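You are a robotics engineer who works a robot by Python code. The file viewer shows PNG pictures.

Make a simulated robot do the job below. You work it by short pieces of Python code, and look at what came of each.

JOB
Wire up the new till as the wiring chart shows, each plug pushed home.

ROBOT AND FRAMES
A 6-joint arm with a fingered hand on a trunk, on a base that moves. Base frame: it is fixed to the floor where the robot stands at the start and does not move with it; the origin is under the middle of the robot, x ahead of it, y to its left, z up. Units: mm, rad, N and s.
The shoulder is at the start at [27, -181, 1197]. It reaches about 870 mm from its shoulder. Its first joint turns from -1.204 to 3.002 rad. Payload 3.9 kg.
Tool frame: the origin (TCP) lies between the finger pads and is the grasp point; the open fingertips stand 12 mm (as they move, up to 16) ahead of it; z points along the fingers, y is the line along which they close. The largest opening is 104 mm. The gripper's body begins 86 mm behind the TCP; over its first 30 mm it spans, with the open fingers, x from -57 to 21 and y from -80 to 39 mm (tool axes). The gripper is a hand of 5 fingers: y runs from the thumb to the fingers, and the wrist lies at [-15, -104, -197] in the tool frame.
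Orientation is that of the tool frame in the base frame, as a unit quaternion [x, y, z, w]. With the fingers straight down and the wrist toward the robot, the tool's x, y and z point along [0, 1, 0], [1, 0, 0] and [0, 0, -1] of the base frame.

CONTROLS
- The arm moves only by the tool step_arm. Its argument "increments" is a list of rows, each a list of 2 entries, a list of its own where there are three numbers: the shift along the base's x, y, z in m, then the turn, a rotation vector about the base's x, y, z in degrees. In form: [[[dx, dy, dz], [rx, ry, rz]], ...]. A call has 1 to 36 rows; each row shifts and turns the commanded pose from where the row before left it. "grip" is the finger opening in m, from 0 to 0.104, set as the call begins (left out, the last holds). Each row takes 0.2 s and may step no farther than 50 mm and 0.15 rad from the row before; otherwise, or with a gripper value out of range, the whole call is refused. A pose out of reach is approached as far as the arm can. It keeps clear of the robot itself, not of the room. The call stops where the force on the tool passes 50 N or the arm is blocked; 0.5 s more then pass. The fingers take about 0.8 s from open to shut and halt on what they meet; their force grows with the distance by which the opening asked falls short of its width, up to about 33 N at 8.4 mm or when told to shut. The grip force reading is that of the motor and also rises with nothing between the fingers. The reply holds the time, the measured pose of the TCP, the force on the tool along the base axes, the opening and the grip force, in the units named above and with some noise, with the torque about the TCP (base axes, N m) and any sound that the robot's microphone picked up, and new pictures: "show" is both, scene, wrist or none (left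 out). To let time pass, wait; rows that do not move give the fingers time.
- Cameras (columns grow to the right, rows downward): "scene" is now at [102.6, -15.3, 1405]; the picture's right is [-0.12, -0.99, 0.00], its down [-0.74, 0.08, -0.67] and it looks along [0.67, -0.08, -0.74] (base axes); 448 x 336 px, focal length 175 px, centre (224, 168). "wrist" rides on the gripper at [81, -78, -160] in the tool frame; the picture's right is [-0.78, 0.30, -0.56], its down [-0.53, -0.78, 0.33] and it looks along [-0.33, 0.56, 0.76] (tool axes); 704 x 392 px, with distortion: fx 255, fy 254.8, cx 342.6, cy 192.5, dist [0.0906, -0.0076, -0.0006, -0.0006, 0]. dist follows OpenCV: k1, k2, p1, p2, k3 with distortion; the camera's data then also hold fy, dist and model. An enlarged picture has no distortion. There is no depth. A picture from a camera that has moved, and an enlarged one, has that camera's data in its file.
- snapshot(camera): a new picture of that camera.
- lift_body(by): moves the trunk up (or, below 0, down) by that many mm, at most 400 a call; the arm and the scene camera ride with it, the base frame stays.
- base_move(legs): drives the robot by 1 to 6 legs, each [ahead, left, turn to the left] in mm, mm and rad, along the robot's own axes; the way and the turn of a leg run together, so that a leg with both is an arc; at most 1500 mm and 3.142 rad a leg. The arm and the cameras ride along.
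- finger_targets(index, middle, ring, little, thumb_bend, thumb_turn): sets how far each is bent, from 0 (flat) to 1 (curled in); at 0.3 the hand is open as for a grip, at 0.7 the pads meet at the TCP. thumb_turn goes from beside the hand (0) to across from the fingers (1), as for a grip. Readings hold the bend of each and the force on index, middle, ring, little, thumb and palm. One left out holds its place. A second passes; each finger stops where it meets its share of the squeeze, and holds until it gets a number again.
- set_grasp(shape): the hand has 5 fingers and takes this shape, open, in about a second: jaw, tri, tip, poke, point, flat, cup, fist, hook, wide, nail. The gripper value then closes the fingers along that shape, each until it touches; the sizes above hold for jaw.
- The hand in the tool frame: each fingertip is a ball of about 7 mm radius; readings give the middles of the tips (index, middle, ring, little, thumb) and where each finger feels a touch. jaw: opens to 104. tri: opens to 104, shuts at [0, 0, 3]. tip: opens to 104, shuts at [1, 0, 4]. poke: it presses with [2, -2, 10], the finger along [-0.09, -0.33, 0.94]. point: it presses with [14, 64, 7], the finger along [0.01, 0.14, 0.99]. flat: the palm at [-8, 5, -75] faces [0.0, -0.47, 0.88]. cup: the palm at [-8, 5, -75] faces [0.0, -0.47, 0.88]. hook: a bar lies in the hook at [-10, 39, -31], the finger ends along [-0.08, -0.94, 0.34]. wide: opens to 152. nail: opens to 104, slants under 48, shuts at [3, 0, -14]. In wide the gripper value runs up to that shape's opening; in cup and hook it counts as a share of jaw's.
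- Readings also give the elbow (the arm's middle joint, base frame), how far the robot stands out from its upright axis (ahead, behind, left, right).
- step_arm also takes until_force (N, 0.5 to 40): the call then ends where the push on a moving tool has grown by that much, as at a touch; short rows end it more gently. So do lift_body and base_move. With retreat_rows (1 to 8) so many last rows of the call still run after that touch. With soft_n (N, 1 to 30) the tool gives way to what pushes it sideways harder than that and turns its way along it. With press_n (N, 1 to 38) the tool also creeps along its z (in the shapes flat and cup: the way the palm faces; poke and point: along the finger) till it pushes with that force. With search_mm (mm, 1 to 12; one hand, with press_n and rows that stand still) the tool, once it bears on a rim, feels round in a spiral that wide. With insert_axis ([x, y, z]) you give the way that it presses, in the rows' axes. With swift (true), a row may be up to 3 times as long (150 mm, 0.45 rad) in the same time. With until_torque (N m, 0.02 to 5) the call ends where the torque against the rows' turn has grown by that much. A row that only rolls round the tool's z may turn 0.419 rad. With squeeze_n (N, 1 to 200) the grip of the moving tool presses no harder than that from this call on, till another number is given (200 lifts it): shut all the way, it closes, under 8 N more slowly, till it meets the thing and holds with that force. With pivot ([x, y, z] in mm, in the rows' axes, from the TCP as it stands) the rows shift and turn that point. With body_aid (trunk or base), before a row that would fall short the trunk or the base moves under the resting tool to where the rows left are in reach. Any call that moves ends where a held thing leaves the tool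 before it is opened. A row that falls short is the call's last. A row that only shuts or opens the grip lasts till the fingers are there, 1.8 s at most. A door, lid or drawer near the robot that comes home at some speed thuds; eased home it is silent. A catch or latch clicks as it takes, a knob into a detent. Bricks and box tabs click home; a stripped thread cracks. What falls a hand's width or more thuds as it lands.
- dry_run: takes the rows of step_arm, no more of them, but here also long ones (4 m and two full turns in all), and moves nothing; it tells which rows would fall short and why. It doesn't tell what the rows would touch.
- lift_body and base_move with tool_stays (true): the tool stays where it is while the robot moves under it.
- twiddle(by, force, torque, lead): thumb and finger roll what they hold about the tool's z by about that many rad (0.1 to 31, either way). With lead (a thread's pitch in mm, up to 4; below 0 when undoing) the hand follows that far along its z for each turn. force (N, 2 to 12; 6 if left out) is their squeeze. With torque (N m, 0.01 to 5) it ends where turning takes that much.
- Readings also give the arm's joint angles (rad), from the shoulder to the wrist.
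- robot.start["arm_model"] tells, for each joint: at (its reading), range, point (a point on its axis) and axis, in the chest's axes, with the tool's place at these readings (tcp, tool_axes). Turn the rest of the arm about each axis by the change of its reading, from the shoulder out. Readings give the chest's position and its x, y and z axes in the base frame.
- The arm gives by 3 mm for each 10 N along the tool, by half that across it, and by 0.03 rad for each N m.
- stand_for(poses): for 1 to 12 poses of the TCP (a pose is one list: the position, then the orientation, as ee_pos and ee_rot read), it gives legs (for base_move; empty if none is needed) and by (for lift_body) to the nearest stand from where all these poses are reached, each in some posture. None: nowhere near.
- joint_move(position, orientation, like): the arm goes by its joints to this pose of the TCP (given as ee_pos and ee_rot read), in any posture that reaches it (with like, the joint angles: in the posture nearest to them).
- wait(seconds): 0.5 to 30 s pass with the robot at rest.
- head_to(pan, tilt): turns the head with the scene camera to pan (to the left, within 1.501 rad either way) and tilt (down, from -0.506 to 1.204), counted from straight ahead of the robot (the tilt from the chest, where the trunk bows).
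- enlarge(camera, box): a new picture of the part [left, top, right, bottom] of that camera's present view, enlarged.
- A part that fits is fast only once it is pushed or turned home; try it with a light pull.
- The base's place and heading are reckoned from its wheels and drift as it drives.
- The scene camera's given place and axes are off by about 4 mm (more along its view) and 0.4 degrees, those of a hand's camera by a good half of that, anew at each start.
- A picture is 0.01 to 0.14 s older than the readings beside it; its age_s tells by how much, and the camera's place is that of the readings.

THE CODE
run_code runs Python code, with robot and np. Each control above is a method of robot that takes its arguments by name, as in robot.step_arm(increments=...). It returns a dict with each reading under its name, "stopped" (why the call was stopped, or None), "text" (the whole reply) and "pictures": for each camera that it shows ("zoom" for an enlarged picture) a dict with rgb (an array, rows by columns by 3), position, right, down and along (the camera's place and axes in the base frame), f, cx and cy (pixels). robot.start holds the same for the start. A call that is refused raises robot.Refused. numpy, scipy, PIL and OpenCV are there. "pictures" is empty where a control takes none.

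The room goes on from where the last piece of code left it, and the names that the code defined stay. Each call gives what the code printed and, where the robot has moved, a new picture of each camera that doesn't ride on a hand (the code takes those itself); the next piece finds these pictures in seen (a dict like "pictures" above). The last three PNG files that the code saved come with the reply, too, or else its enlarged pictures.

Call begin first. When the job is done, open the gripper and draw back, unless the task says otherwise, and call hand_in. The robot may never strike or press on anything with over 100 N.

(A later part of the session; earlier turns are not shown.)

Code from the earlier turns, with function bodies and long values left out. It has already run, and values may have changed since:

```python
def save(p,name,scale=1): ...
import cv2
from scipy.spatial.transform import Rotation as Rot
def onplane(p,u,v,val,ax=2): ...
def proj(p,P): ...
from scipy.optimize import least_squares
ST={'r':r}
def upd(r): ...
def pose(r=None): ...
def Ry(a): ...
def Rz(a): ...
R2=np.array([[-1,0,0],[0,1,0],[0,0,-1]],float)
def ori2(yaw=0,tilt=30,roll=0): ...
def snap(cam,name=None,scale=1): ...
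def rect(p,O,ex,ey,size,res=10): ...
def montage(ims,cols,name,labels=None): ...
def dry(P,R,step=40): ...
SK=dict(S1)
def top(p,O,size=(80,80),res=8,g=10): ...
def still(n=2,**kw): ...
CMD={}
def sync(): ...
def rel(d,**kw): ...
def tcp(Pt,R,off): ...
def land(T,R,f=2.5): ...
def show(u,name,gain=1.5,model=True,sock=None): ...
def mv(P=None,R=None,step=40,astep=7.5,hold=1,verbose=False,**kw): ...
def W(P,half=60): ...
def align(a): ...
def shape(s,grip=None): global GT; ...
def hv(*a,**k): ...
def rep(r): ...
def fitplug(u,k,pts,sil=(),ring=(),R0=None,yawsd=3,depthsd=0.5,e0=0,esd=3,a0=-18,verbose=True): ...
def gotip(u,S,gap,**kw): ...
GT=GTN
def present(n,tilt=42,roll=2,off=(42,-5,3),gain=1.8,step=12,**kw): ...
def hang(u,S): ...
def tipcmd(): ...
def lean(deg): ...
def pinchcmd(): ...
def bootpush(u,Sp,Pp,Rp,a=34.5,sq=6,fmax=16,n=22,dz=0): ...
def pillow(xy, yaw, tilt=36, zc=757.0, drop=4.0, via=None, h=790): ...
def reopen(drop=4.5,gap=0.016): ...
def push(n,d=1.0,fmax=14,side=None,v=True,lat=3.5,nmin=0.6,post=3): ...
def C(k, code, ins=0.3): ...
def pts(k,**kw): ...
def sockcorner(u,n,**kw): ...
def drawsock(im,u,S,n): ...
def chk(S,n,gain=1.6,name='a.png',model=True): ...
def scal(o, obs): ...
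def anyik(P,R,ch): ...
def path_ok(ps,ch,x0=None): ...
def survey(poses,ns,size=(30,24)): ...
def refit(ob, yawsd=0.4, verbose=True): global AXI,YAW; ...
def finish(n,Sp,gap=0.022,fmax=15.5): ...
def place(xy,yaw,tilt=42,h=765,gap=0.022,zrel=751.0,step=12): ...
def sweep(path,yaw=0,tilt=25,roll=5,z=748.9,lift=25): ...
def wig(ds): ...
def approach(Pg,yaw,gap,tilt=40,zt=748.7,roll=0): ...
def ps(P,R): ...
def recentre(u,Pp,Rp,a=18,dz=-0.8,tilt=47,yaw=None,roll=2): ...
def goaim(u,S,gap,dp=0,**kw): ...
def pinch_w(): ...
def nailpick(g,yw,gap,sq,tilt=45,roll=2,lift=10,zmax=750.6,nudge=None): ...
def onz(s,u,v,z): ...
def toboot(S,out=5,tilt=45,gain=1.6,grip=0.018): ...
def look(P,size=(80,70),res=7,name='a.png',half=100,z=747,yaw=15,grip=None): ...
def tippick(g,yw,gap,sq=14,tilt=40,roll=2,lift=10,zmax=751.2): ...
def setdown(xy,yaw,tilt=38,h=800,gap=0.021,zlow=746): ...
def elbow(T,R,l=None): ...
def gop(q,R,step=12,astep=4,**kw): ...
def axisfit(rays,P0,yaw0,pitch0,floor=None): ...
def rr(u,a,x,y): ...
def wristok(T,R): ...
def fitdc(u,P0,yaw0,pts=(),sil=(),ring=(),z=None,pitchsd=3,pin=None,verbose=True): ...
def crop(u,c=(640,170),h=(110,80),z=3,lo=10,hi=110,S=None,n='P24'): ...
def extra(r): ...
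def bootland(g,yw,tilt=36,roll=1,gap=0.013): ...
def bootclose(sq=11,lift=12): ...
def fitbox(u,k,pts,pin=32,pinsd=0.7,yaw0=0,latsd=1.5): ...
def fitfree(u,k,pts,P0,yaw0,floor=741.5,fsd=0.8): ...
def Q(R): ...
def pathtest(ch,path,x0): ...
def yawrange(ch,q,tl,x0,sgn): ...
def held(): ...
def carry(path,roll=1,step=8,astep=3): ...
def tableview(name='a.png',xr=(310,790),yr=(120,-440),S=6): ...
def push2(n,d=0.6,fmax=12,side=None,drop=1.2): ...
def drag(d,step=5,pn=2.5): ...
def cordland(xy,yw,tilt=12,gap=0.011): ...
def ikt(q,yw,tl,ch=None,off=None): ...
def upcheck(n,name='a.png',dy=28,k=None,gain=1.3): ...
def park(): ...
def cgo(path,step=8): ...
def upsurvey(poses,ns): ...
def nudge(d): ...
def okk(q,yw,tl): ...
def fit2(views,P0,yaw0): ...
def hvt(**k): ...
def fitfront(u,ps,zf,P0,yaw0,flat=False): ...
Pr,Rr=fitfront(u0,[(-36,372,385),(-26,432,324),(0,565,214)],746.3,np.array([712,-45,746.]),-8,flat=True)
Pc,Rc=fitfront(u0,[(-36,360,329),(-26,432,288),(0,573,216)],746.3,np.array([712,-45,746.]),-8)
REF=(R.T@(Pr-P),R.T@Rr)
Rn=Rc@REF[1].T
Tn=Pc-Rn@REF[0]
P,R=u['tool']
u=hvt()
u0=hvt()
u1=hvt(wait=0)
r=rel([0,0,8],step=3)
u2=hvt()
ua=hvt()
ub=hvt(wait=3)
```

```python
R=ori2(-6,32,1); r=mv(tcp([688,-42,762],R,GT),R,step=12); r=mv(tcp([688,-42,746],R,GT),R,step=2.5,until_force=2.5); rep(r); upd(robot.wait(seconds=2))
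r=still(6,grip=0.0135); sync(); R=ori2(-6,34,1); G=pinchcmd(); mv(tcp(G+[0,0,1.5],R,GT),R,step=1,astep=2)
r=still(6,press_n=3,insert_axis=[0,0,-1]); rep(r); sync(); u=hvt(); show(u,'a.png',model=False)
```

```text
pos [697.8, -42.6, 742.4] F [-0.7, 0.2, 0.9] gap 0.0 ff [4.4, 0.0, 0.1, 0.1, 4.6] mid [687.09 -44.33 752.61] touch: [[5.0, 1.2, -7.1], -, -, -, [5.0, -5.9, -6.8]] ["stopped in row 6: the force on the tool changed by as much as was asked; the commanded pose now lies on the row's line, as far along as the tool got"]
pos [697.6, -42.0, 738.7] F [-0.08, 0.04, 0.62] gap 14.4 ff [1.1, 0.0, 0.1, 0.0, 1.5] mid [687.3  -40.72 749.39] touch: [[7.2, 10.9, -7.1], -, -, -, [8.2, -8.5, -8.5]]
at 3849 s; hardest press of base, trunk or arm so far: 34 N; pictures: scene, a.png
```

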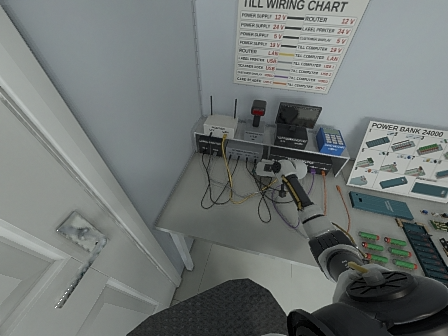

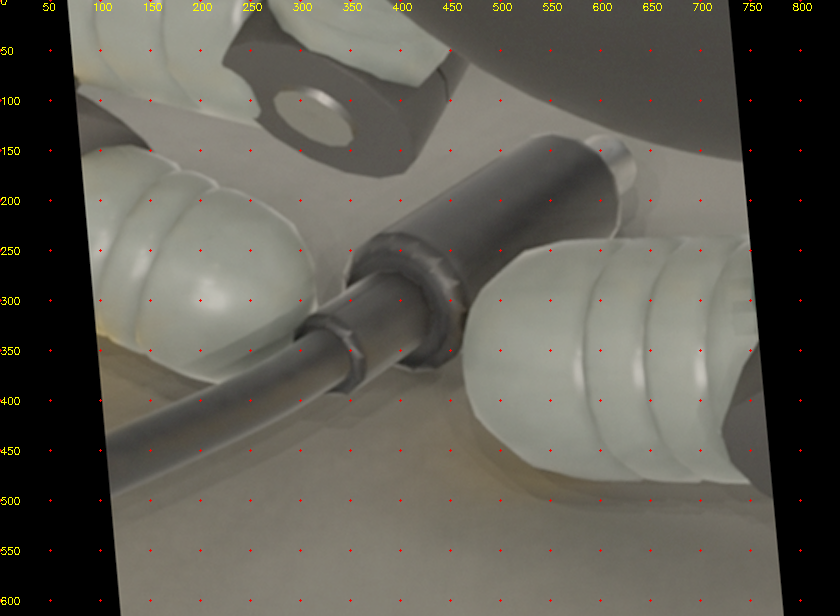

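```python
Pc,Rc=fitfront(u,[(-36,329,353),(-26,406,300),(0,557,196)],746.9,np.array([720,-45,746.]),-8)
Rn=Rc@REF[1].T; Tn=Pc-Rn@REF[0]; print(Tn+Rn@GT,Rot.from_matrix(Rn@R2.T).as_euler('ZXY',degrees=True), pinchcmd())
```

```text
[716.9 -43.9 746.9  -6.3  -2.4] [ 0.6 -0.4 -0.8  0.6  0.2 -0.2  0.  -0.1]
[686.26 -39.81 750.8 ] [ -9.41   0.54 -31.58] [686.98 -42.14 749.07]
at 3849 s; hardest press of base, trunk or arm so far: 34 N; pictures: none, as the robot has not moved
```

```python
R=ori2(-8.5,32.5,0.8); rel([0,0,2.5],step=1.3); tgt=Tn+Rn@GT+Rc[:,0]*1.2+[0,0,-0.3]; mv(tcp(tgt,R,GT),R,step=1.3,astep=2)
u0=hvt(); rep(ST['r']); P,Rm=u0['tool']; print('at',P+Rm@GT,'want',tgt); show(u0,'a.png',model=False)
```

```text
pos [698.1, -39.9, 737.9] F [0.01, -0.02, -0.11] gap 13.6 ff [0.1, 0.0, 0.0, 0.0, 0.0] mid [688.79 -39.1  748.84]  
at [687.47 -39.72 749.53] want [687.45 -39.94 750.45]
at 3851 s; hardest press of base, trunk or arm so far: 34 N; pictures: scene, a.png
```

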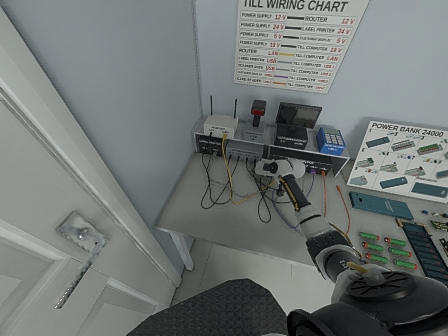

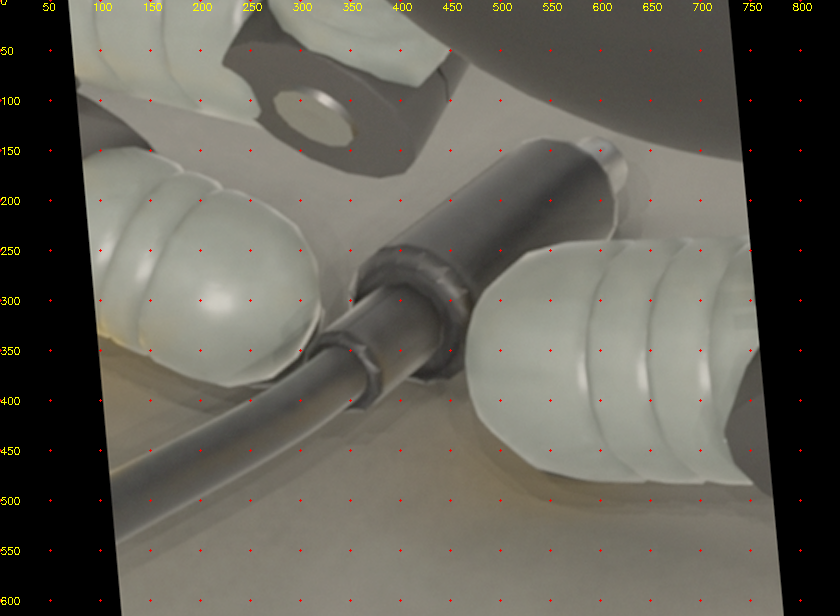

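```python
R=ori2(-8,34,1); G=pinchcmd(); mv(tcp(G+[0,0,0.5],R,GT),R,step=1,astep=2)
r=still(10,press_n=3,insert_axis=[0,0,-1]); rep(r); sync(); u=hvt(); show(u,'a.png',model=False)
```

```text
pos [697.7, -40.3, 737.8] F [-0.34, -0.06, 2.68] gap 13.8 ff [0.5, 0.0, 0.0, 0.0, 2.4] mid [687.15 -39.8  747.58] touch: [[6.8, 10.2, -5.7], -, -, -, [8.1, -9.7, -7.7]]
at 3855 s; hardest press of base, trunk or arm so far: 34 N; pictures: scene, a.png
```

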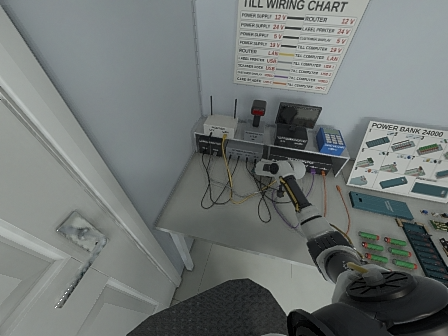

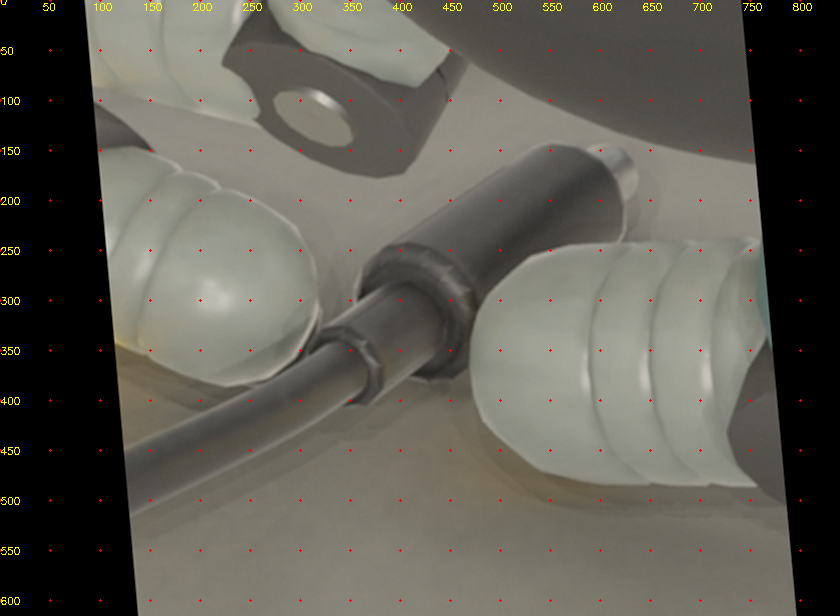

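```python
ax=Rz(-10)@[1,0,0]; lt=Rz(-10)@[0,1,0]; R=ori2(-11,34,1.5)
rel([0,0,2.4],step=1.2); G=pinchcmd(); mv(tcp(G+ax*1.9+lt*2.3,R,GT),R,step=1.5,astep=2)
r=still(10,press_n=3,insert_axis=[0,0,-1]); rep(r); sync(); u=hvt(); show(u,'a.png',model=False)
```

```text
pos [700.0, -37.3, 739.0] F [-0.17, -0.53, 2.84] gap 13.8 ff [0.0, 0.0, 0.0, 0.0, 4.2] mid [689.74 -36.03 749.03] touch: [-, -, -, -, [8.2, -9.5, -7.5]]
at 3859 s; hardest press of base, trunk or arm so far: 34 N; pictures: scene, a.png
```

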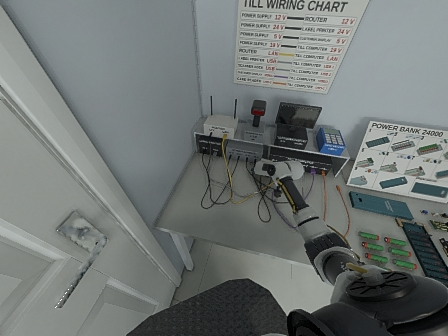

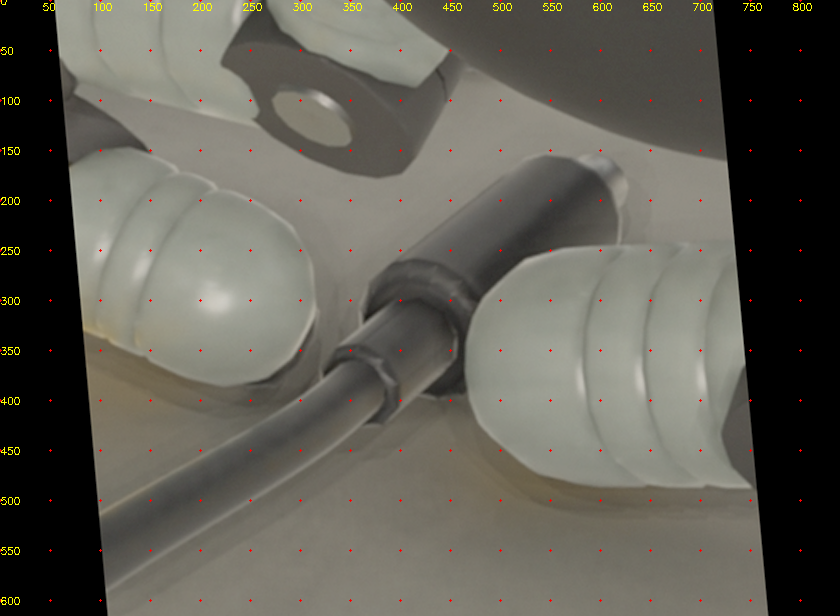

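```python
Pl,Rl=pose(); CL=(CMD['P'].copy(),CMD['R'].copy())
rel([0,0,20],step=5); r=still(3,grip=0.05); rel([-15,0,60],step=15)
mv(tcp([670,-50,930],ori2(0,32,1),GT),ori2(0,32,1),step=25)
ob=upsurvey([([700,60,945],5,30),([710,0,925],-5,36),([705,-60,945],5,30),([715,-120,920],-3,34),([705,-150,945],-5,36)],['SUSB','D5','DVID'])
print([(n,onplane(z,*uv,SK[n][0],0).round(1)) for n,z,uv in ob])
refit(ob); print({n:SK[n].round(1) for n in ('SUSB','D5','DVID')}); save(ob[-1][1],'a.png')
```

```text
[('SUSB', array([765.9,  30.1, 893.6])), ('SUSB', array([765.9,  30.1, 892.9])), ('D5', array([ 762.9, -103.1,  890.6])), ('D5', array([ 762.9, -103.2,  892.2])), ('D5', array([ 762.9, -102.7,  892.1])), ('DVID', array([ 761.1, -173.2,  891.3]))]
refit [-0.3  -3.6   0.03 -0.57] 6 rms 0.4705702758650565
[('SUSB', [0.1, -0.8]), ('SUSB', [0.4, -0.5]), ('D5', [0.8, 0.4]), ('D5', [-0.4, -0.1]), ('D5', [-0.4, 0.3]), ('DVID', [-0.2, 0.4])]
YAW -2.0054928706373816
{'SUSB': array([766.7,  31. , 892.8]), 'D5': array([ 762.3, -103.4,  892.1]), 'DVID': array([ 759.8, -173.8,  892. ])}
at 3873 s; hardest press of base, trunk or arm so far: 34 N; pictures: scene, a.png
```

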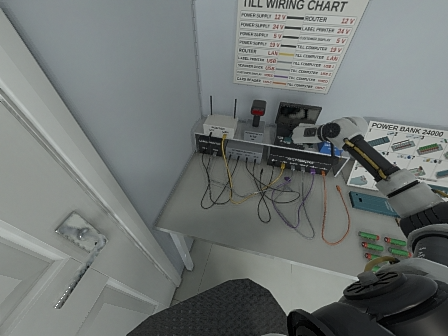

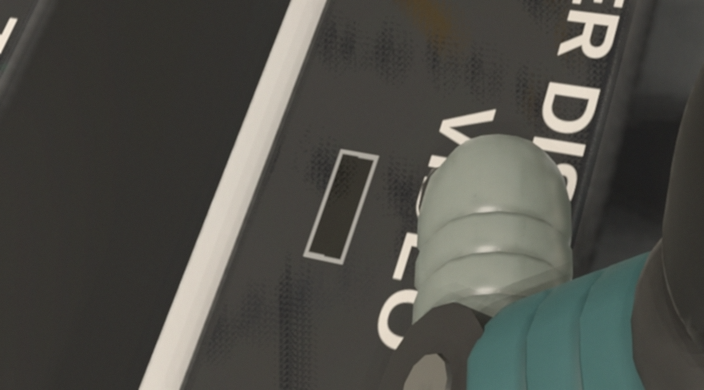

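```python
for tl in (30,36,45,50): R=ori2(-4,tl,1); print(tl,dry(tcp([735,-102,895],R,GT),R)[:50],ikt([735,-102,895],-4,tl))
R=ori2(-11,34,0.7); G=Pl+Rl@GT
mv(tcp([670,-60,900],R,GT),R,step=25,grip=0.0135); mv(tcp(G+[-5,0,45],R,GT),R,step=20); T=tcp(G,R,GT); mv(T+[0,0,14],R,step=8); land(T,R)
r=still(10,press_n=3,insert_axis=[0,0,-1]); rep(r); sync(); u=hvt(); show(u,'a.png',model=False)
```

```text
30 every row is in reach e0 m0.82 j3=1.32 el[343, -242, 1009]
36 every row is in reach e0 m0.95 j3=1.42 el[328, -259, 1003]
45 every row is in reach e0 m0.99 j3=1.52 el[308, -279, 996]
50 every row is in reach e0 m0.95 j3=1.56 el[298, -287, 993]
landed [ 0.54 -1.02 -0.07] tips [693.21 -22.87 748.33] [687.37 -51.09 749.82]
pos [700.4, -38.5, 738.7] F [0.05, -0.38, 2.93] gap 13.7 ff [1.8, 0.1, 0.0, 0.1, 2.7] mid [689.7  -37.11 748.92] touch: [[7.0, 10.1, -7.6], -, -, -, [8.2, -10.0, -8.3]]
at 3883 s; hardest press of base, trunk or arm so far: 34 N; pictures: scene, a.png
```

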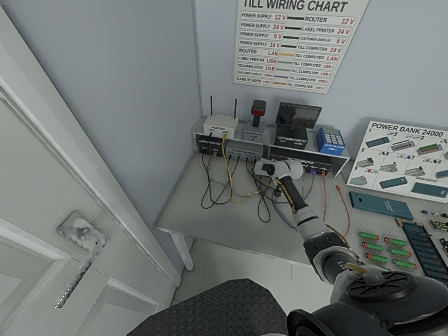

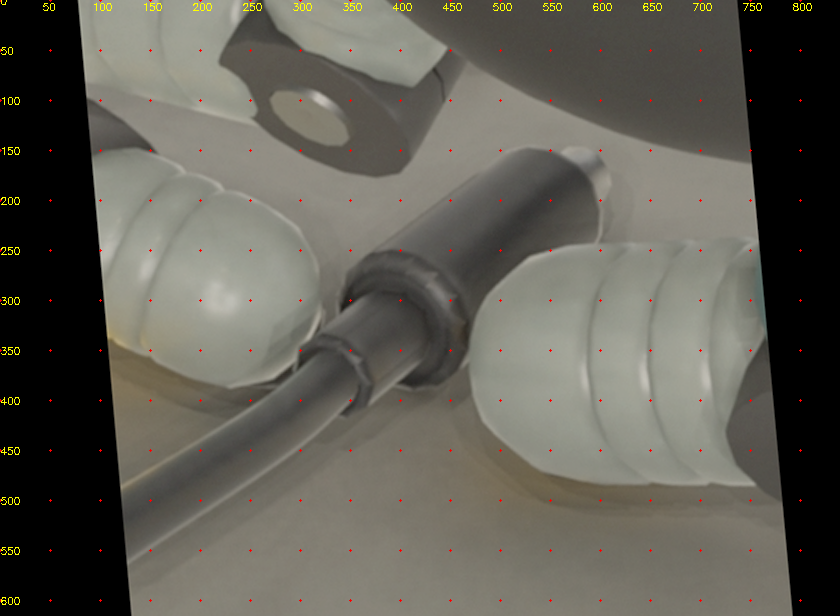

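```python
rel([0,0,2.4],step=1.2); rel(lt*2.4+ax*0.3,step=1.3)
r=still(10,press_n=3,insert_axis=[0,0,-1]); rep(r); sync(); u2=hvt()
u3,u4=bootclose(sq=10,lift=12)
montage([show(x,None,model=False,gain=1.5) for x in (u2,u4)],2,'a.png')
```

```text
pos [701.2, -34.7, 737.4] F [-0.44, -0.37, 2.99] gap 13.7 ff [0.8, 0.0, 0.0, 0.1, 1.7] mid [691.03 -33.05 748.31] touch: [[6.7, 10.1, -7.2], -, -, -, [8.0, -10.1, -7.4]] 
pos [701.5, -34.9, 737.4] F [0.25, 0.7, 2.71] gap 6.4 ff [10.2, 0.1, 0.0, 0.0, 9.4] mid [690.39 -34.77 748.03] touch: [[1.2, 4.5, -8.0], -, -, -, [-0.8, -7.4, -8.1]] 
pos [699.9, -35.0, 748.6] F [-0.2, -0.4, -0.3] gap 5.7 ff [4.0, 0.0, 0.0, 0.1, 4.0] mid [688.58 -35.45 758.93] touch: [[-1.3, 2.9, -7.8], -, -, -, [-0.9, -7.4, -7.7]]
at 3891 s; hardest press of base, trunk or arm so far: 34 N; pictures: scene, a.png
```

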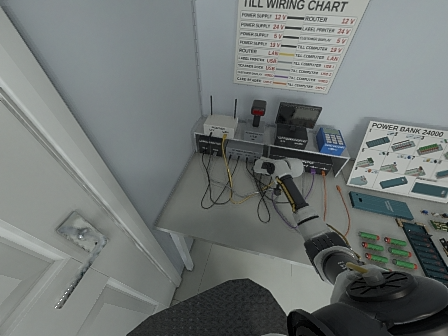

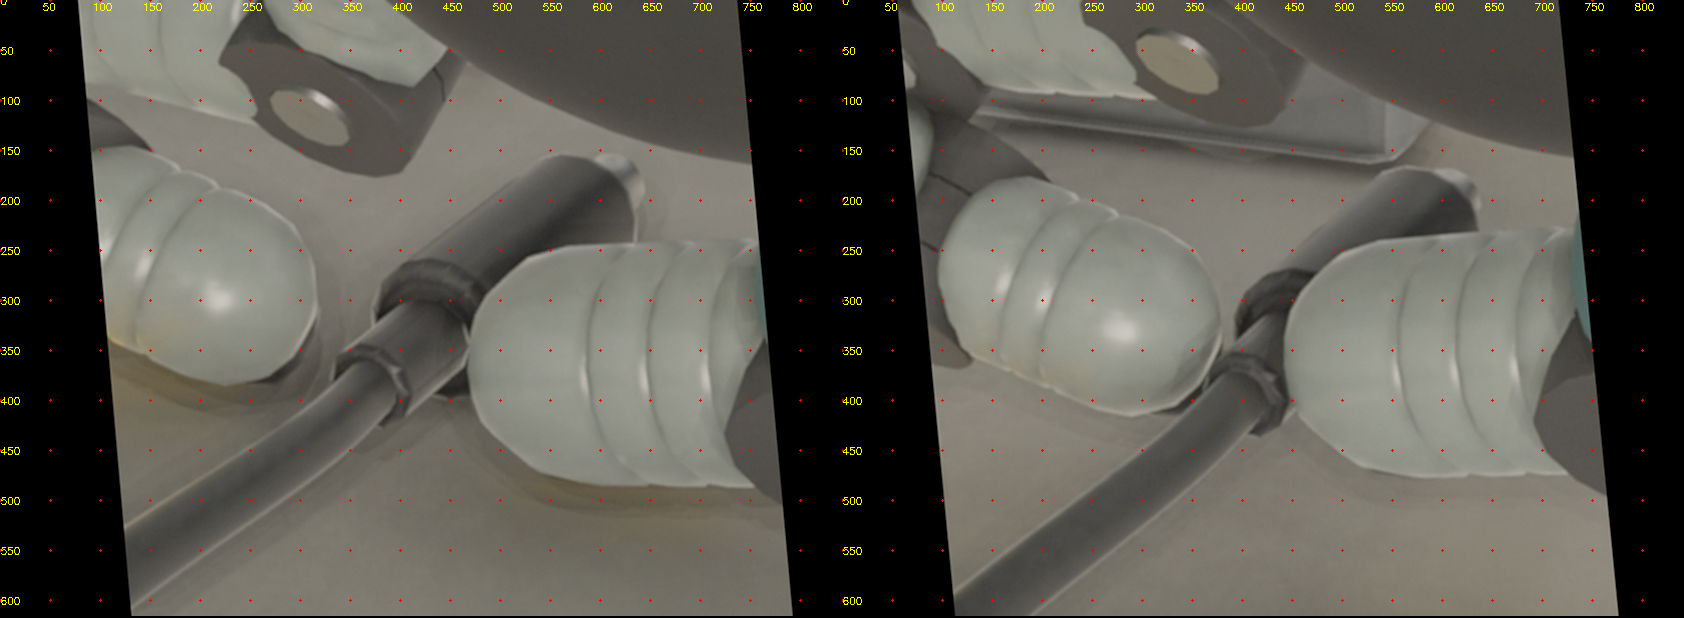

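```python
ok=carry([([675,-55,812],-8,46),([682,-95,880],-5,50),([709,-101,895],-4,36)],step=14,astep=4.5)
u=hv(wait=0.5)
montage([drawsock(show(u,None,model=False,gain=1.6),u,SK['D5'],'D5'),crop(u,c=(600,180),h=(120,90),z=3,lo=10,hi=150)],2,'a.png')
```

```text
[675, -55, 812] -8 gap 5.7 4.0 3.9 [0.4, -0.1, -0.7] 
[682, -95, 880] -5 gap 5.7 3.8 3.8 [-0.2, 1.2, 0.4] 
[709, -101, 895] -4 gap 5.2 3.5 3.4 [-0.5, 0.2, 0.0]
at 3897 s; hardest press of base, trunk or arm so far: 34 N; pictures: scene, a.png
```

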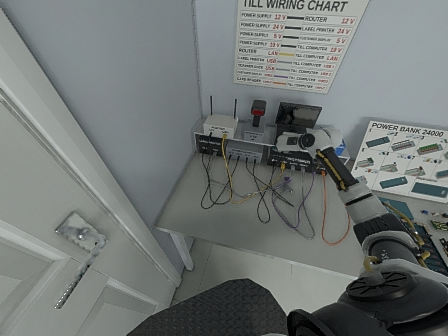

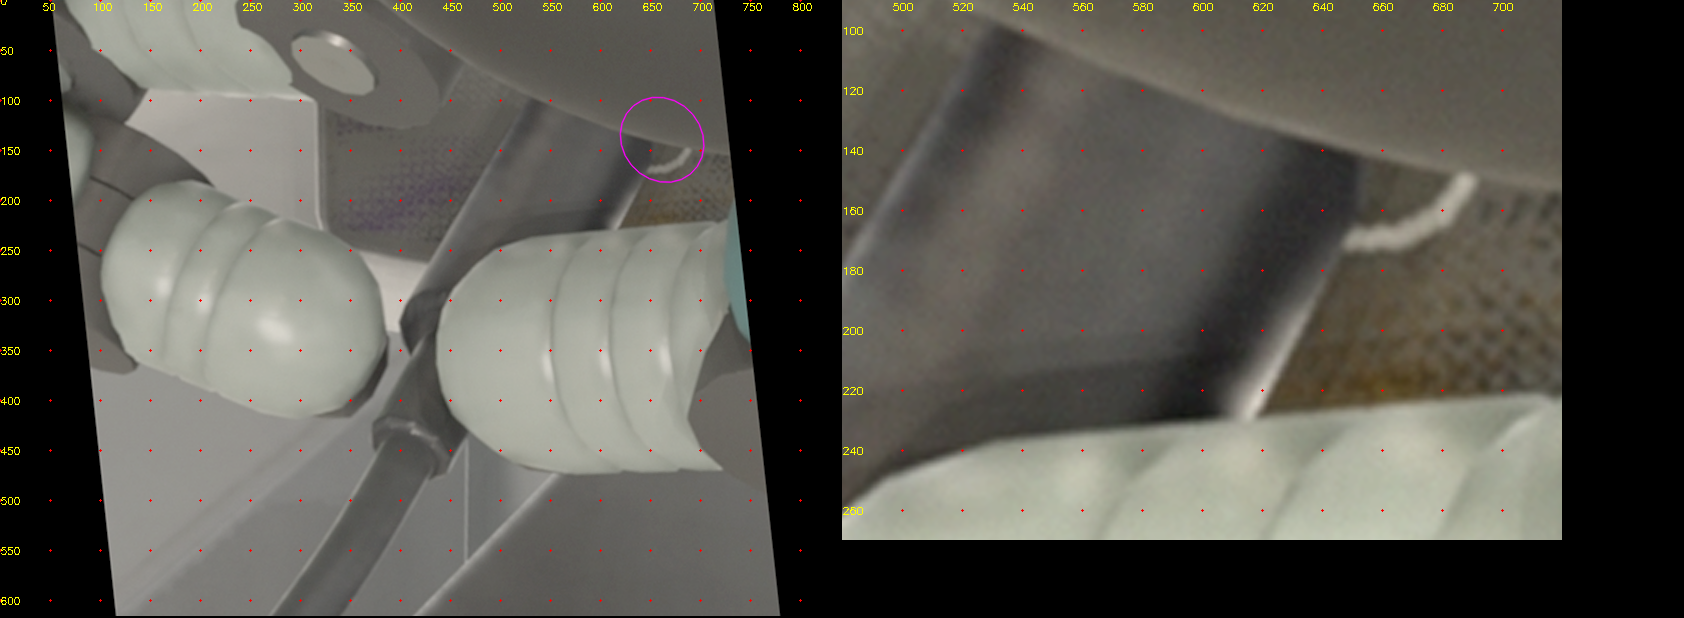

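```python
ok=carry([([685,-80,860],-5,36),([688,-44,785],-8,28)],step=16,astep=4.5); ua=hvt(wait=0)
R=ori2(-8,26,1); r=mv(tcp([688,-40,762],R,GT),R,step=10); r=mv(tcp([688,-40,746],R,GT),R,step=2.5,until_force=2.0); rep(r); ub=hvt(wait=0)
r=still(6,grip=0.0135); sync(); u=hvt()
montage([show(x,None,model=False)[40:560,200:720] for x in (ua,ub,u)],3,'a.png')
```

```text
pos [720.2, -100.9, 885.2] F [0.1, -0.3, -0.8] T [0.02, 0.0, 0.02] gap 0.2 ff [0.1, 0.1, 0.0, 0.0, 0.0, 0.1] STOPPED: stopped in row 1: the held thing left the tool; the commanded pose is now the measured one | joints allow a turn about the tool's z of: [4.014, -1.745] ; hardest press of base, trunk or arm so far: 34 N ; stopped in row 1: the held thing left the tool; the commanded pose is now the measured one
[685, -80, 860] -5 gap 0.2 0.1 0.0 [0.1, -0.3, -0.8] stopped in row 1: the held thing left the tool; the commanded pose is now the measured one
pos [697.6, -40.4, 738.9] F [0.9, 1.0, 3.0] gap 0.2 ff [3.4, 0.1, 0.0, 0.0, 0.0] mid [686.24 -41.68 750.95] touch: [[18.5, 15.7, -10.4], -, -, -, -] ["stopped in row 7: the force on the tool changed by as much as was asked; the commanded pose now lies on the row's line, as far along as the tool got"]
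at 3907 s; hardest press of base, trunk or arm so far: 34 N; pictures: scene, a.png
```

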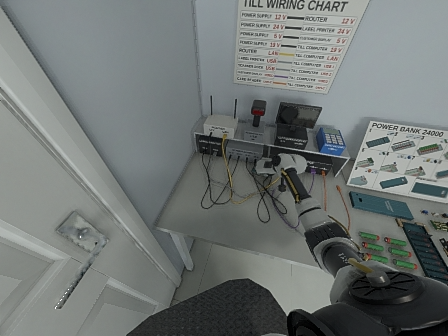

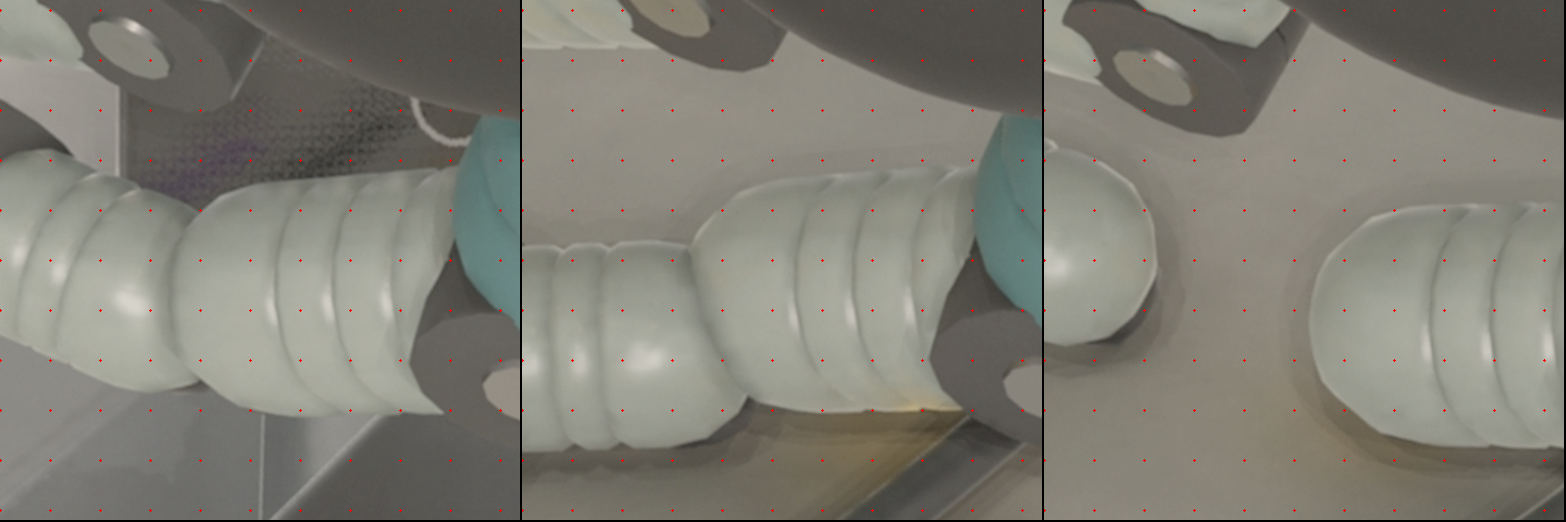

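```python
rel([0,0,25],step=8); r=still(2,grip=0.04); mv([670,-60,880],ori2(0,25),step=20); mv([660,-330,930],ori2(10,30),step=30)
o=tableview('a.png',xr=(380,790),yr=(150,-340),S=6)
```

```text
pos [668.2, -254.4, 916.2] F [0.1, 0.3, 0.3] T [0.02, -0.01, 0.03] gap 40.7 ff [0.0, 0.0, 0.0, 0.1, 0.1, 0.1] | out of reach, approached as far as the arm can: row 8 (row 8: the arm can't take that pose from this posture; short by 24.0 mm and 0.017 rad) ; joints allow a turn about the tool's z of: [0.0, 0.0] ; hardest press of base, trunk or arm so far: 34 N
at 3913 s; hardest press of base, trunk or arm so far: 34 N; pictures: scene, a.png
```

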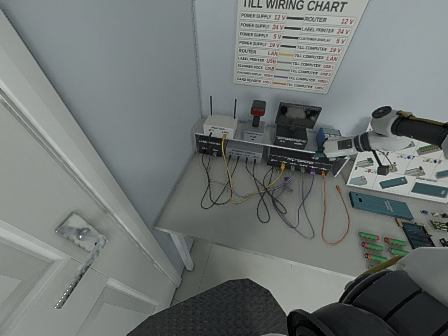

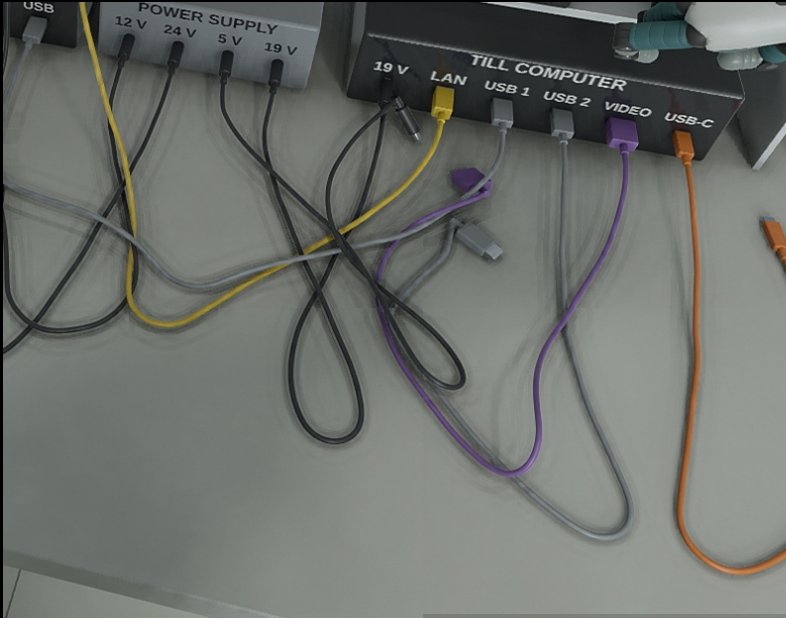

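```python
print({k:v for k,v in ST['r'].items() if 'bend' in k or 'tip' in k})
R=ori2(-3,22,1); mv(tcp([690,-103,905],R,GT),R,step=20,grip=0.006); r=mv(tcp([712,-103,896],R,GT),R,step=6,until_force=2); 
r=mv(tcp([745,-104,896],R,GT),R,step=2,until_force=1.5); rep(r); print('pinch to face',762.3-pinch_w()[0],r['finger forces'])
s=snap('wrist'); save(s,'b.png'); rel([-15,0,0],step=5)
```

```text
{'bend': [0.64, 0.93, 0.95, 0.96, 0.43, 1.0], 'fingertips': [[1.4, 28.2, -13.6], [-8.9, -4.1, -46.6], [-25.1, -7.4, -56.9], [-35.4, -8.8, -62.6], [1.8, -27.4, -15.2]]}
pos [739.2, -102.7, 884.3] F [-1.4, -0.8, 0.1] gap 5.8 ff [0.0, 0.0, 0.9, 0.0, 0.1] mid [ 731.03 -103.27  896.32] touch: [-, -, [-37.6, 24.6, -32.7], -, -] ["stopped in row 13: the force on the tool changed by as much as was asked; the commanded pose now lies on the row's line, as far along as the tool got"]
pinch to face 31.266685164816863 [0.0, 0.0, 0.9, 0.0, 0.1, 0.0]
at 3922 s; hardest press of base, trunk or arm so far: 34 N; pictures: scene, b.png
```

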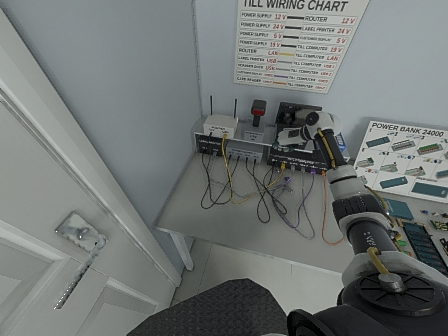

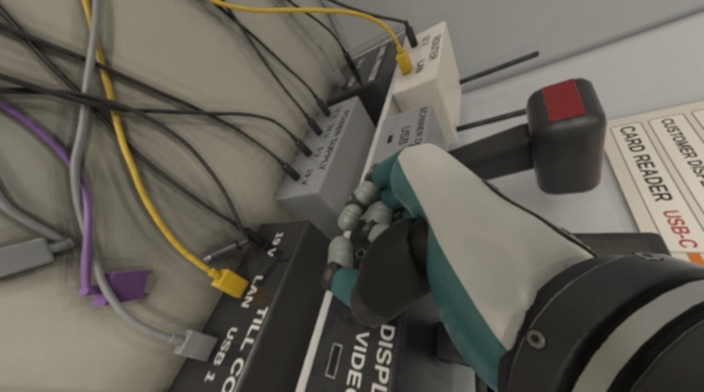

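```python
shape('tip',0.06)
R=ori2(-25,22,0); mv(tcp([660,-60,880],R,GT),R,step=20,astep=6); mv(tcp([665,-60,850],R,GT),R,step=20); upd(robot.wait(seconds=0.5)); pa=W([680,-70,760],170)
R=ori2(20,25,0); mv(tcp([680,-20,850],R,GT),R,step=20,astep=6); upd(robot.wait(seconds=0.5)); pb=W([680,-70,760],170)
montage([top(p,[675,-70,760],(140,150),5.5) for p in (pa,pb)],2,'a.png'); print(pa['position'],pb['position'])
```

```text
[508.49 -73.7  974.21] [ 575.68 -142.46  965.69]
at 3931 s; hardest press of base, trunk or arm so far: 34 N; pictures: scene, a.png
```

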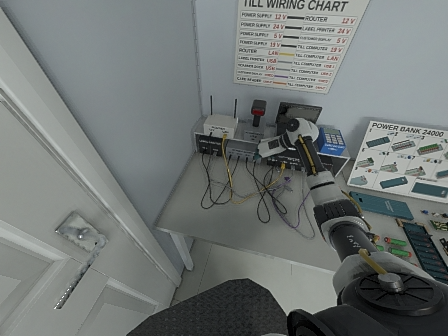

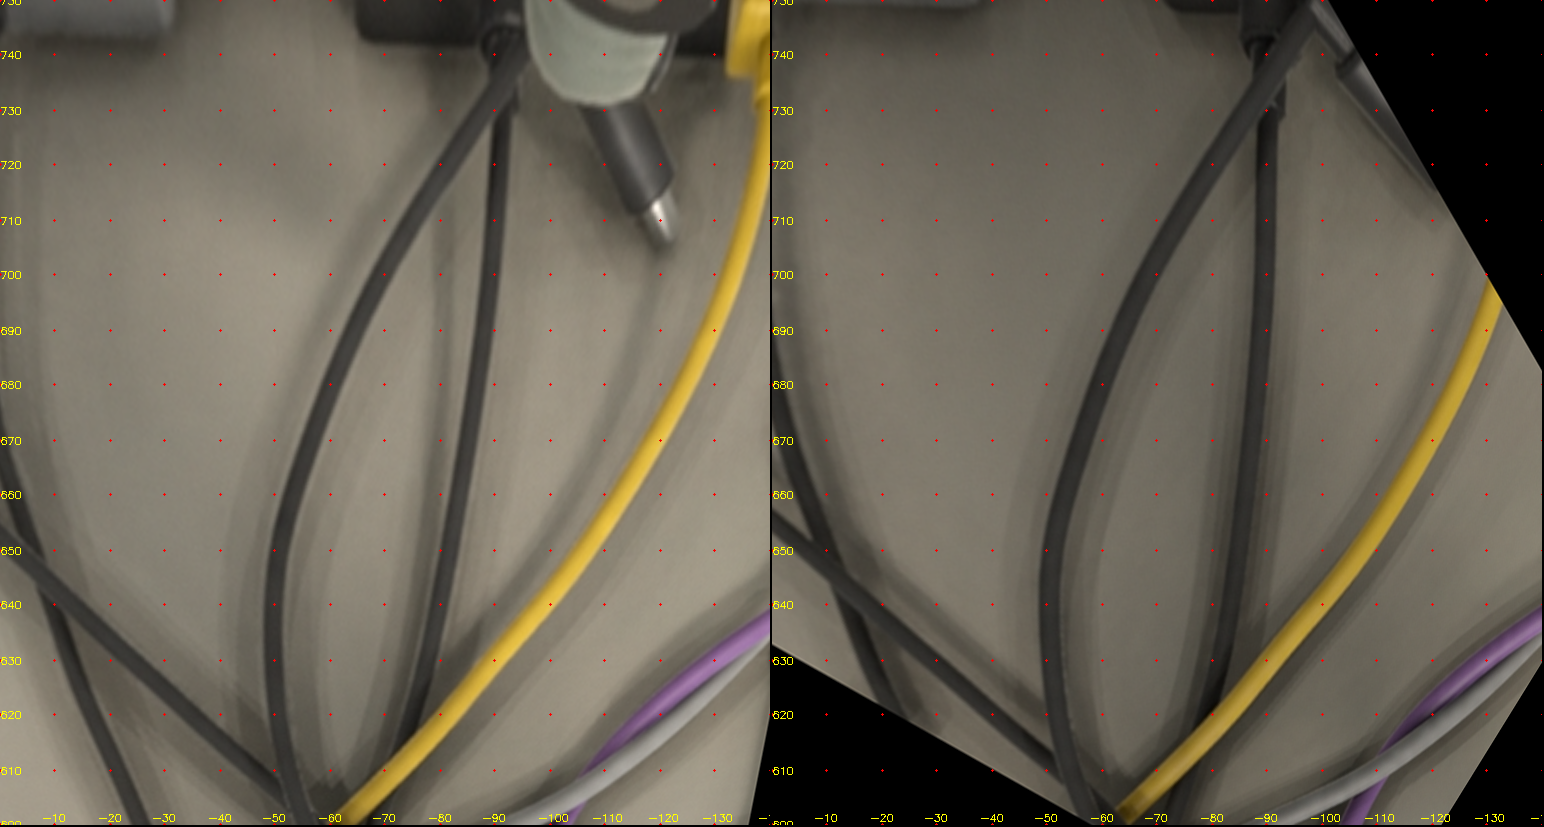

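```python
import inspect
tableview('a.png')
s=snap('wrist','b.png',2)
print(ST['r']['text'][:1500])
```

```text
time_s: 3930.6
ee_pos: [681.4, -19.0, 853.2]
ee_rot: [-0.17, 0.961, 0.039, 0.213]
wrist_force: [0.4, -0.2, 0.0]
mean force: [-0.04, -0.22, 0.2]
wrist_torque: [0.03, -0.01, 0.02]
finger_gap: 63.4
gripper_force: 0.0
shape: tip
bend: [0.47, 0.93, 0.95, 0.96, 0.45, 1.0]
finger forces: [0.1, 0.0, 0.0, 0.0, 0.0, 0.0]
fingertips: [[1.2, 36.3, 4.2], [-8.9, -4.1, -46.6], [-24.8, -6.7, -54.1], [-36.9, -8.4, -61.8], [0.1, -38.6, 3.4]]
joint angles: [0.613, 0.674, 0.0, 1.354, 1.227, -1.48, -1.56]
elbow: [341.1, -201.0, 987.3]
trunk travel left (down, up): [-299.0, 158.0]
robot x, y, heading: [-22.2, 25.0, 0.56]
stands out: [609.0, 325.0, 284.0, 554.0]
chest position: [-28.8, 16.9, 1194.5]
chest axes: [[0.8436, 0.5325, -0.0682], [-0.5336, 0.8457, 0.0036], [0.0596, 0.0334, 0.9977]]
head pan, tilt: [-0.374, 0.742]
hardest press of base, trunk or arm so far: 34 N
at 3931 s; hardest press of base, trunk or arm so far: 34 N; pictures: a.png, b.png
```

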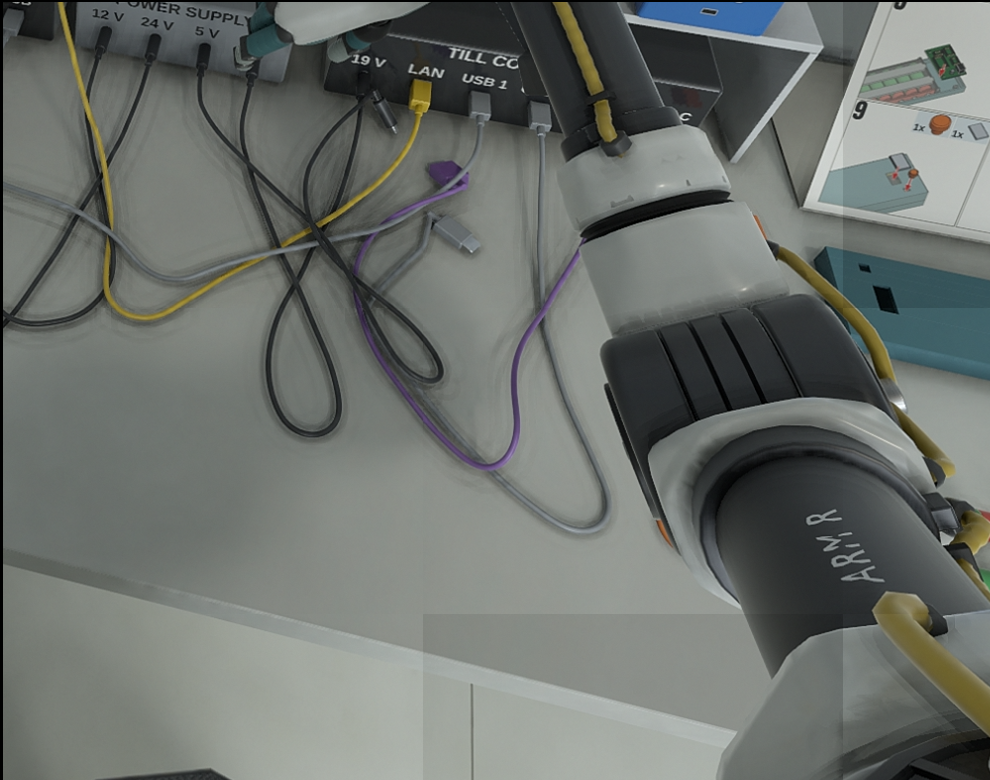

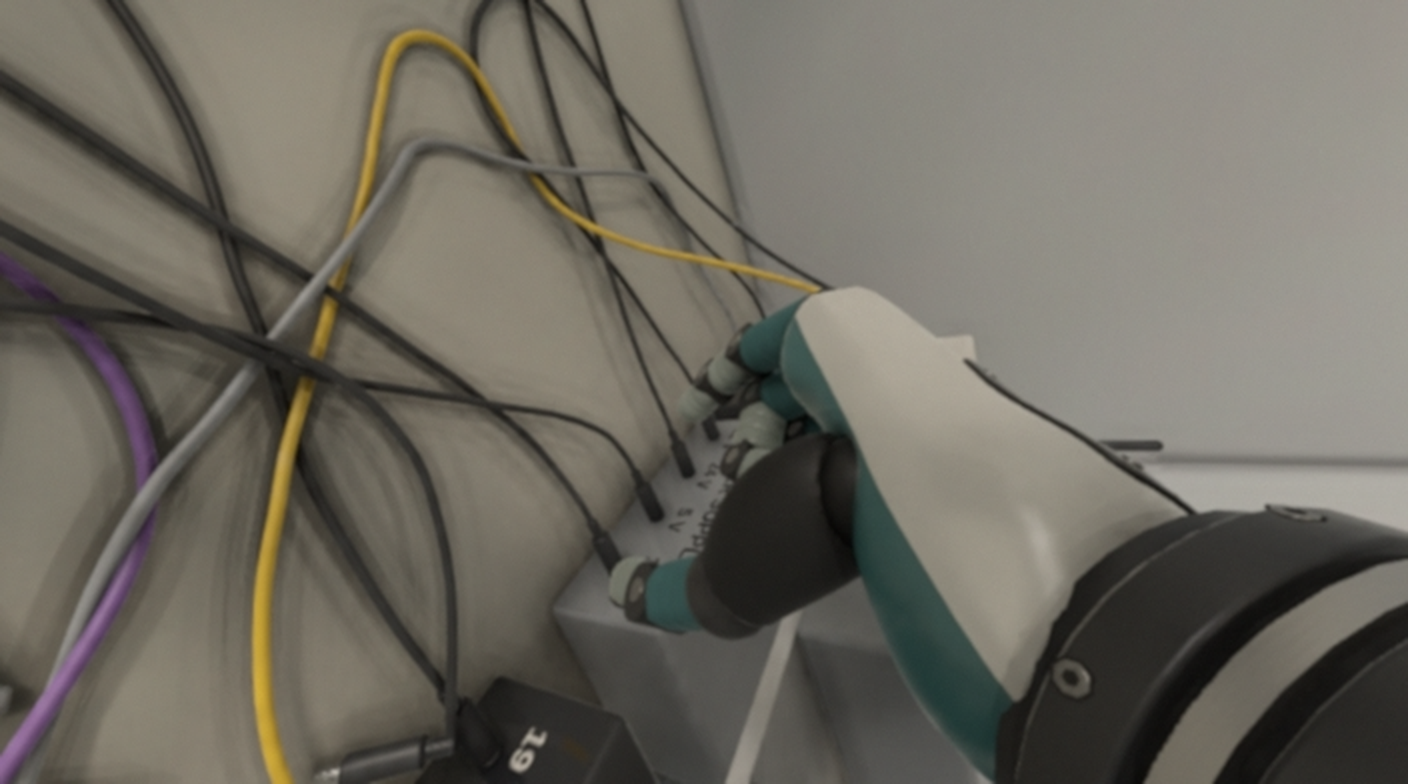

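```python
sync()
R=ori2(-22,15,0)
for z in (800,762):
    T=tcp([680,-60,z],R,GT); print(dry(T,R),elbow(T,R),wristok(T,R))
r=mv(tcp([680,-60,820],R,GT),R,step=15,astep=5,grip=0.02)
r=mv(tcp([680,-60,785],R,GT),R,step=10); rep(r)
u=hv(size=(120,90),res=7,at=np.array([685,-62,762.]),half=90); im=show(u,None,model=False,gain=1.5)
for P in ([680,-60,762],[650,-50,760],[700,-70,765]):
    c=proj(u,P)[0]; cv2.drawMarker(im,(int(c[0]),int(c[1])),(255,0,255),cv2.MARKER_CROSS,12)
save(dict(rgb=im),'a.png'); uA=u
```

```text
every row is in reach (1.48, 956) (np.True_, array([ 607., -142.,  997.]), 166)
every row is in reach (1.39, 946) (np.True_, array([ 607., -142.,  959.]), 155)
pos [678.2, -57.8, 788.2] F [0.6, 0.0, -0.4] gap 21.4 ff [0.0, 0.1, 0.0, 0.0, 0.0] mid [679.12 -58.55 784.73]
at 3935 s; hardest press of base, trunk or arm so far: 34 N; pictures: scene, a.png
```

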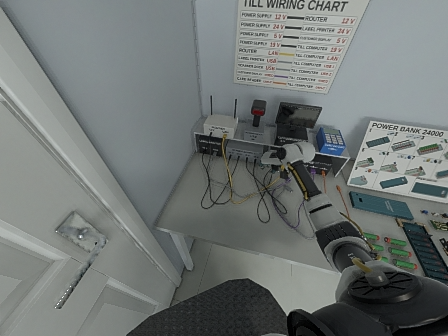

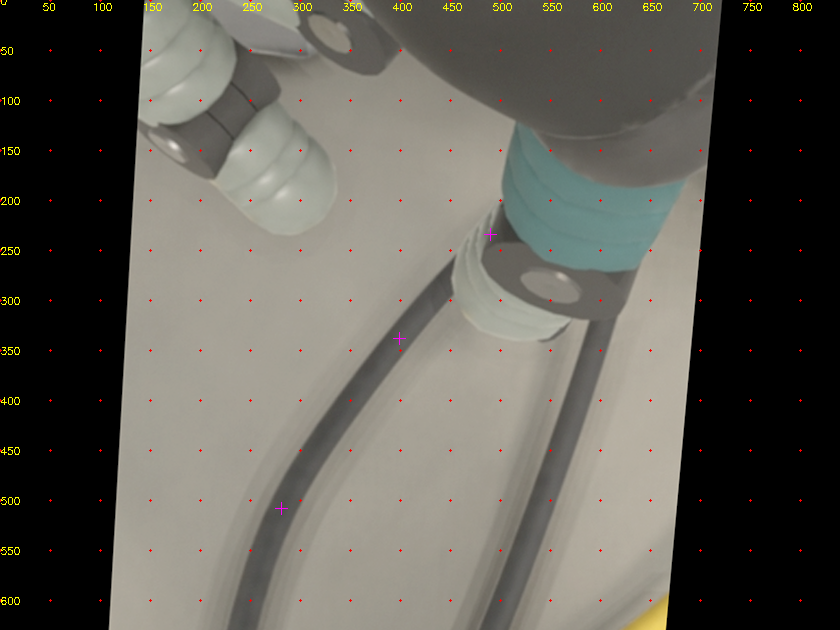

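```python
R=ori2(-25,15,0)
r=mv(tcp([683,-62,772],R,GT),R,step=6,grip=0.014)
r=mv(tcp([683,-62,762],R,GT),R,step=3,until_force=2); rep(r); u0=hv(size=(70,50),res=10)
r=still(7,grip=0.0,squeeze_n=5); rep(r); u1=hv(size=(70,50),res=10)
montage([show(x,None,model=False,gain=1.5) for x in (u0,u1)],2,'a.png')
```

```text
pos [681.2, -60.7, 764.7] F [-0.3, 0.3, 0.3] gap 12.1 ff [0.0, 0.0, 0.0, 0.0, 0.0] mid [682.22 -62.02 760.96]  
pos [681.6, -60.3, 764.3] F [0.07, 0.04, 0.0] gap 0.0 ff [0.1, 0.0, 0.0, 0.0, 0.1] mid [681.25 -61.21 760.03]
at 3941 s; hardest press of base, trunk or arm so far: 34 N; pictures: scene, a.png
```

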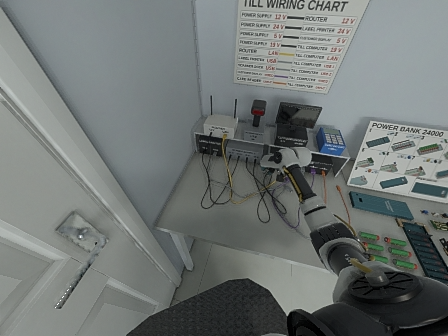

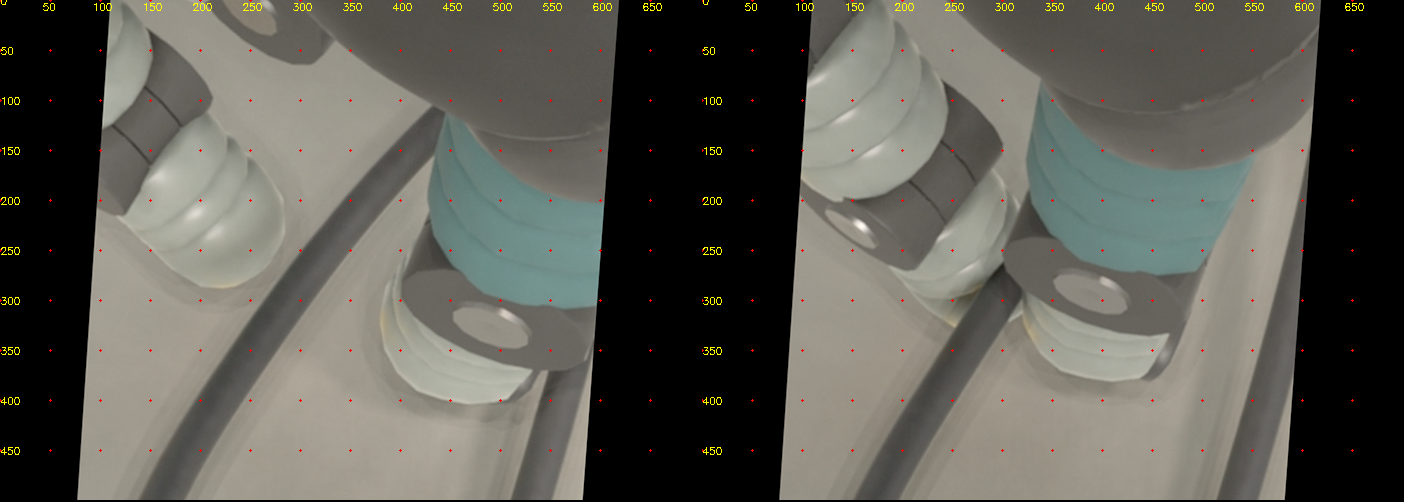

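```python
r=rel([0,0,20],step=5); rep(r); u1=hv(size=(140,110),res=5,half=100)
show(u1,'a.png',model=False); tableview('b.png',xr=(560,790),yr=(80,-220))
```

```text
pos [682.5, -60.8, 784.9] F [-0.7, 0.3, 0.7] gap 0.0 ff [0.0, 0.0, 0.1, 0.0, 0.0] mid [682.15 -61.71 780.62]
at 3943 s; hardest press of base, trunk or arm so far: 34 N; pictures: scene, a.png, b.png
```

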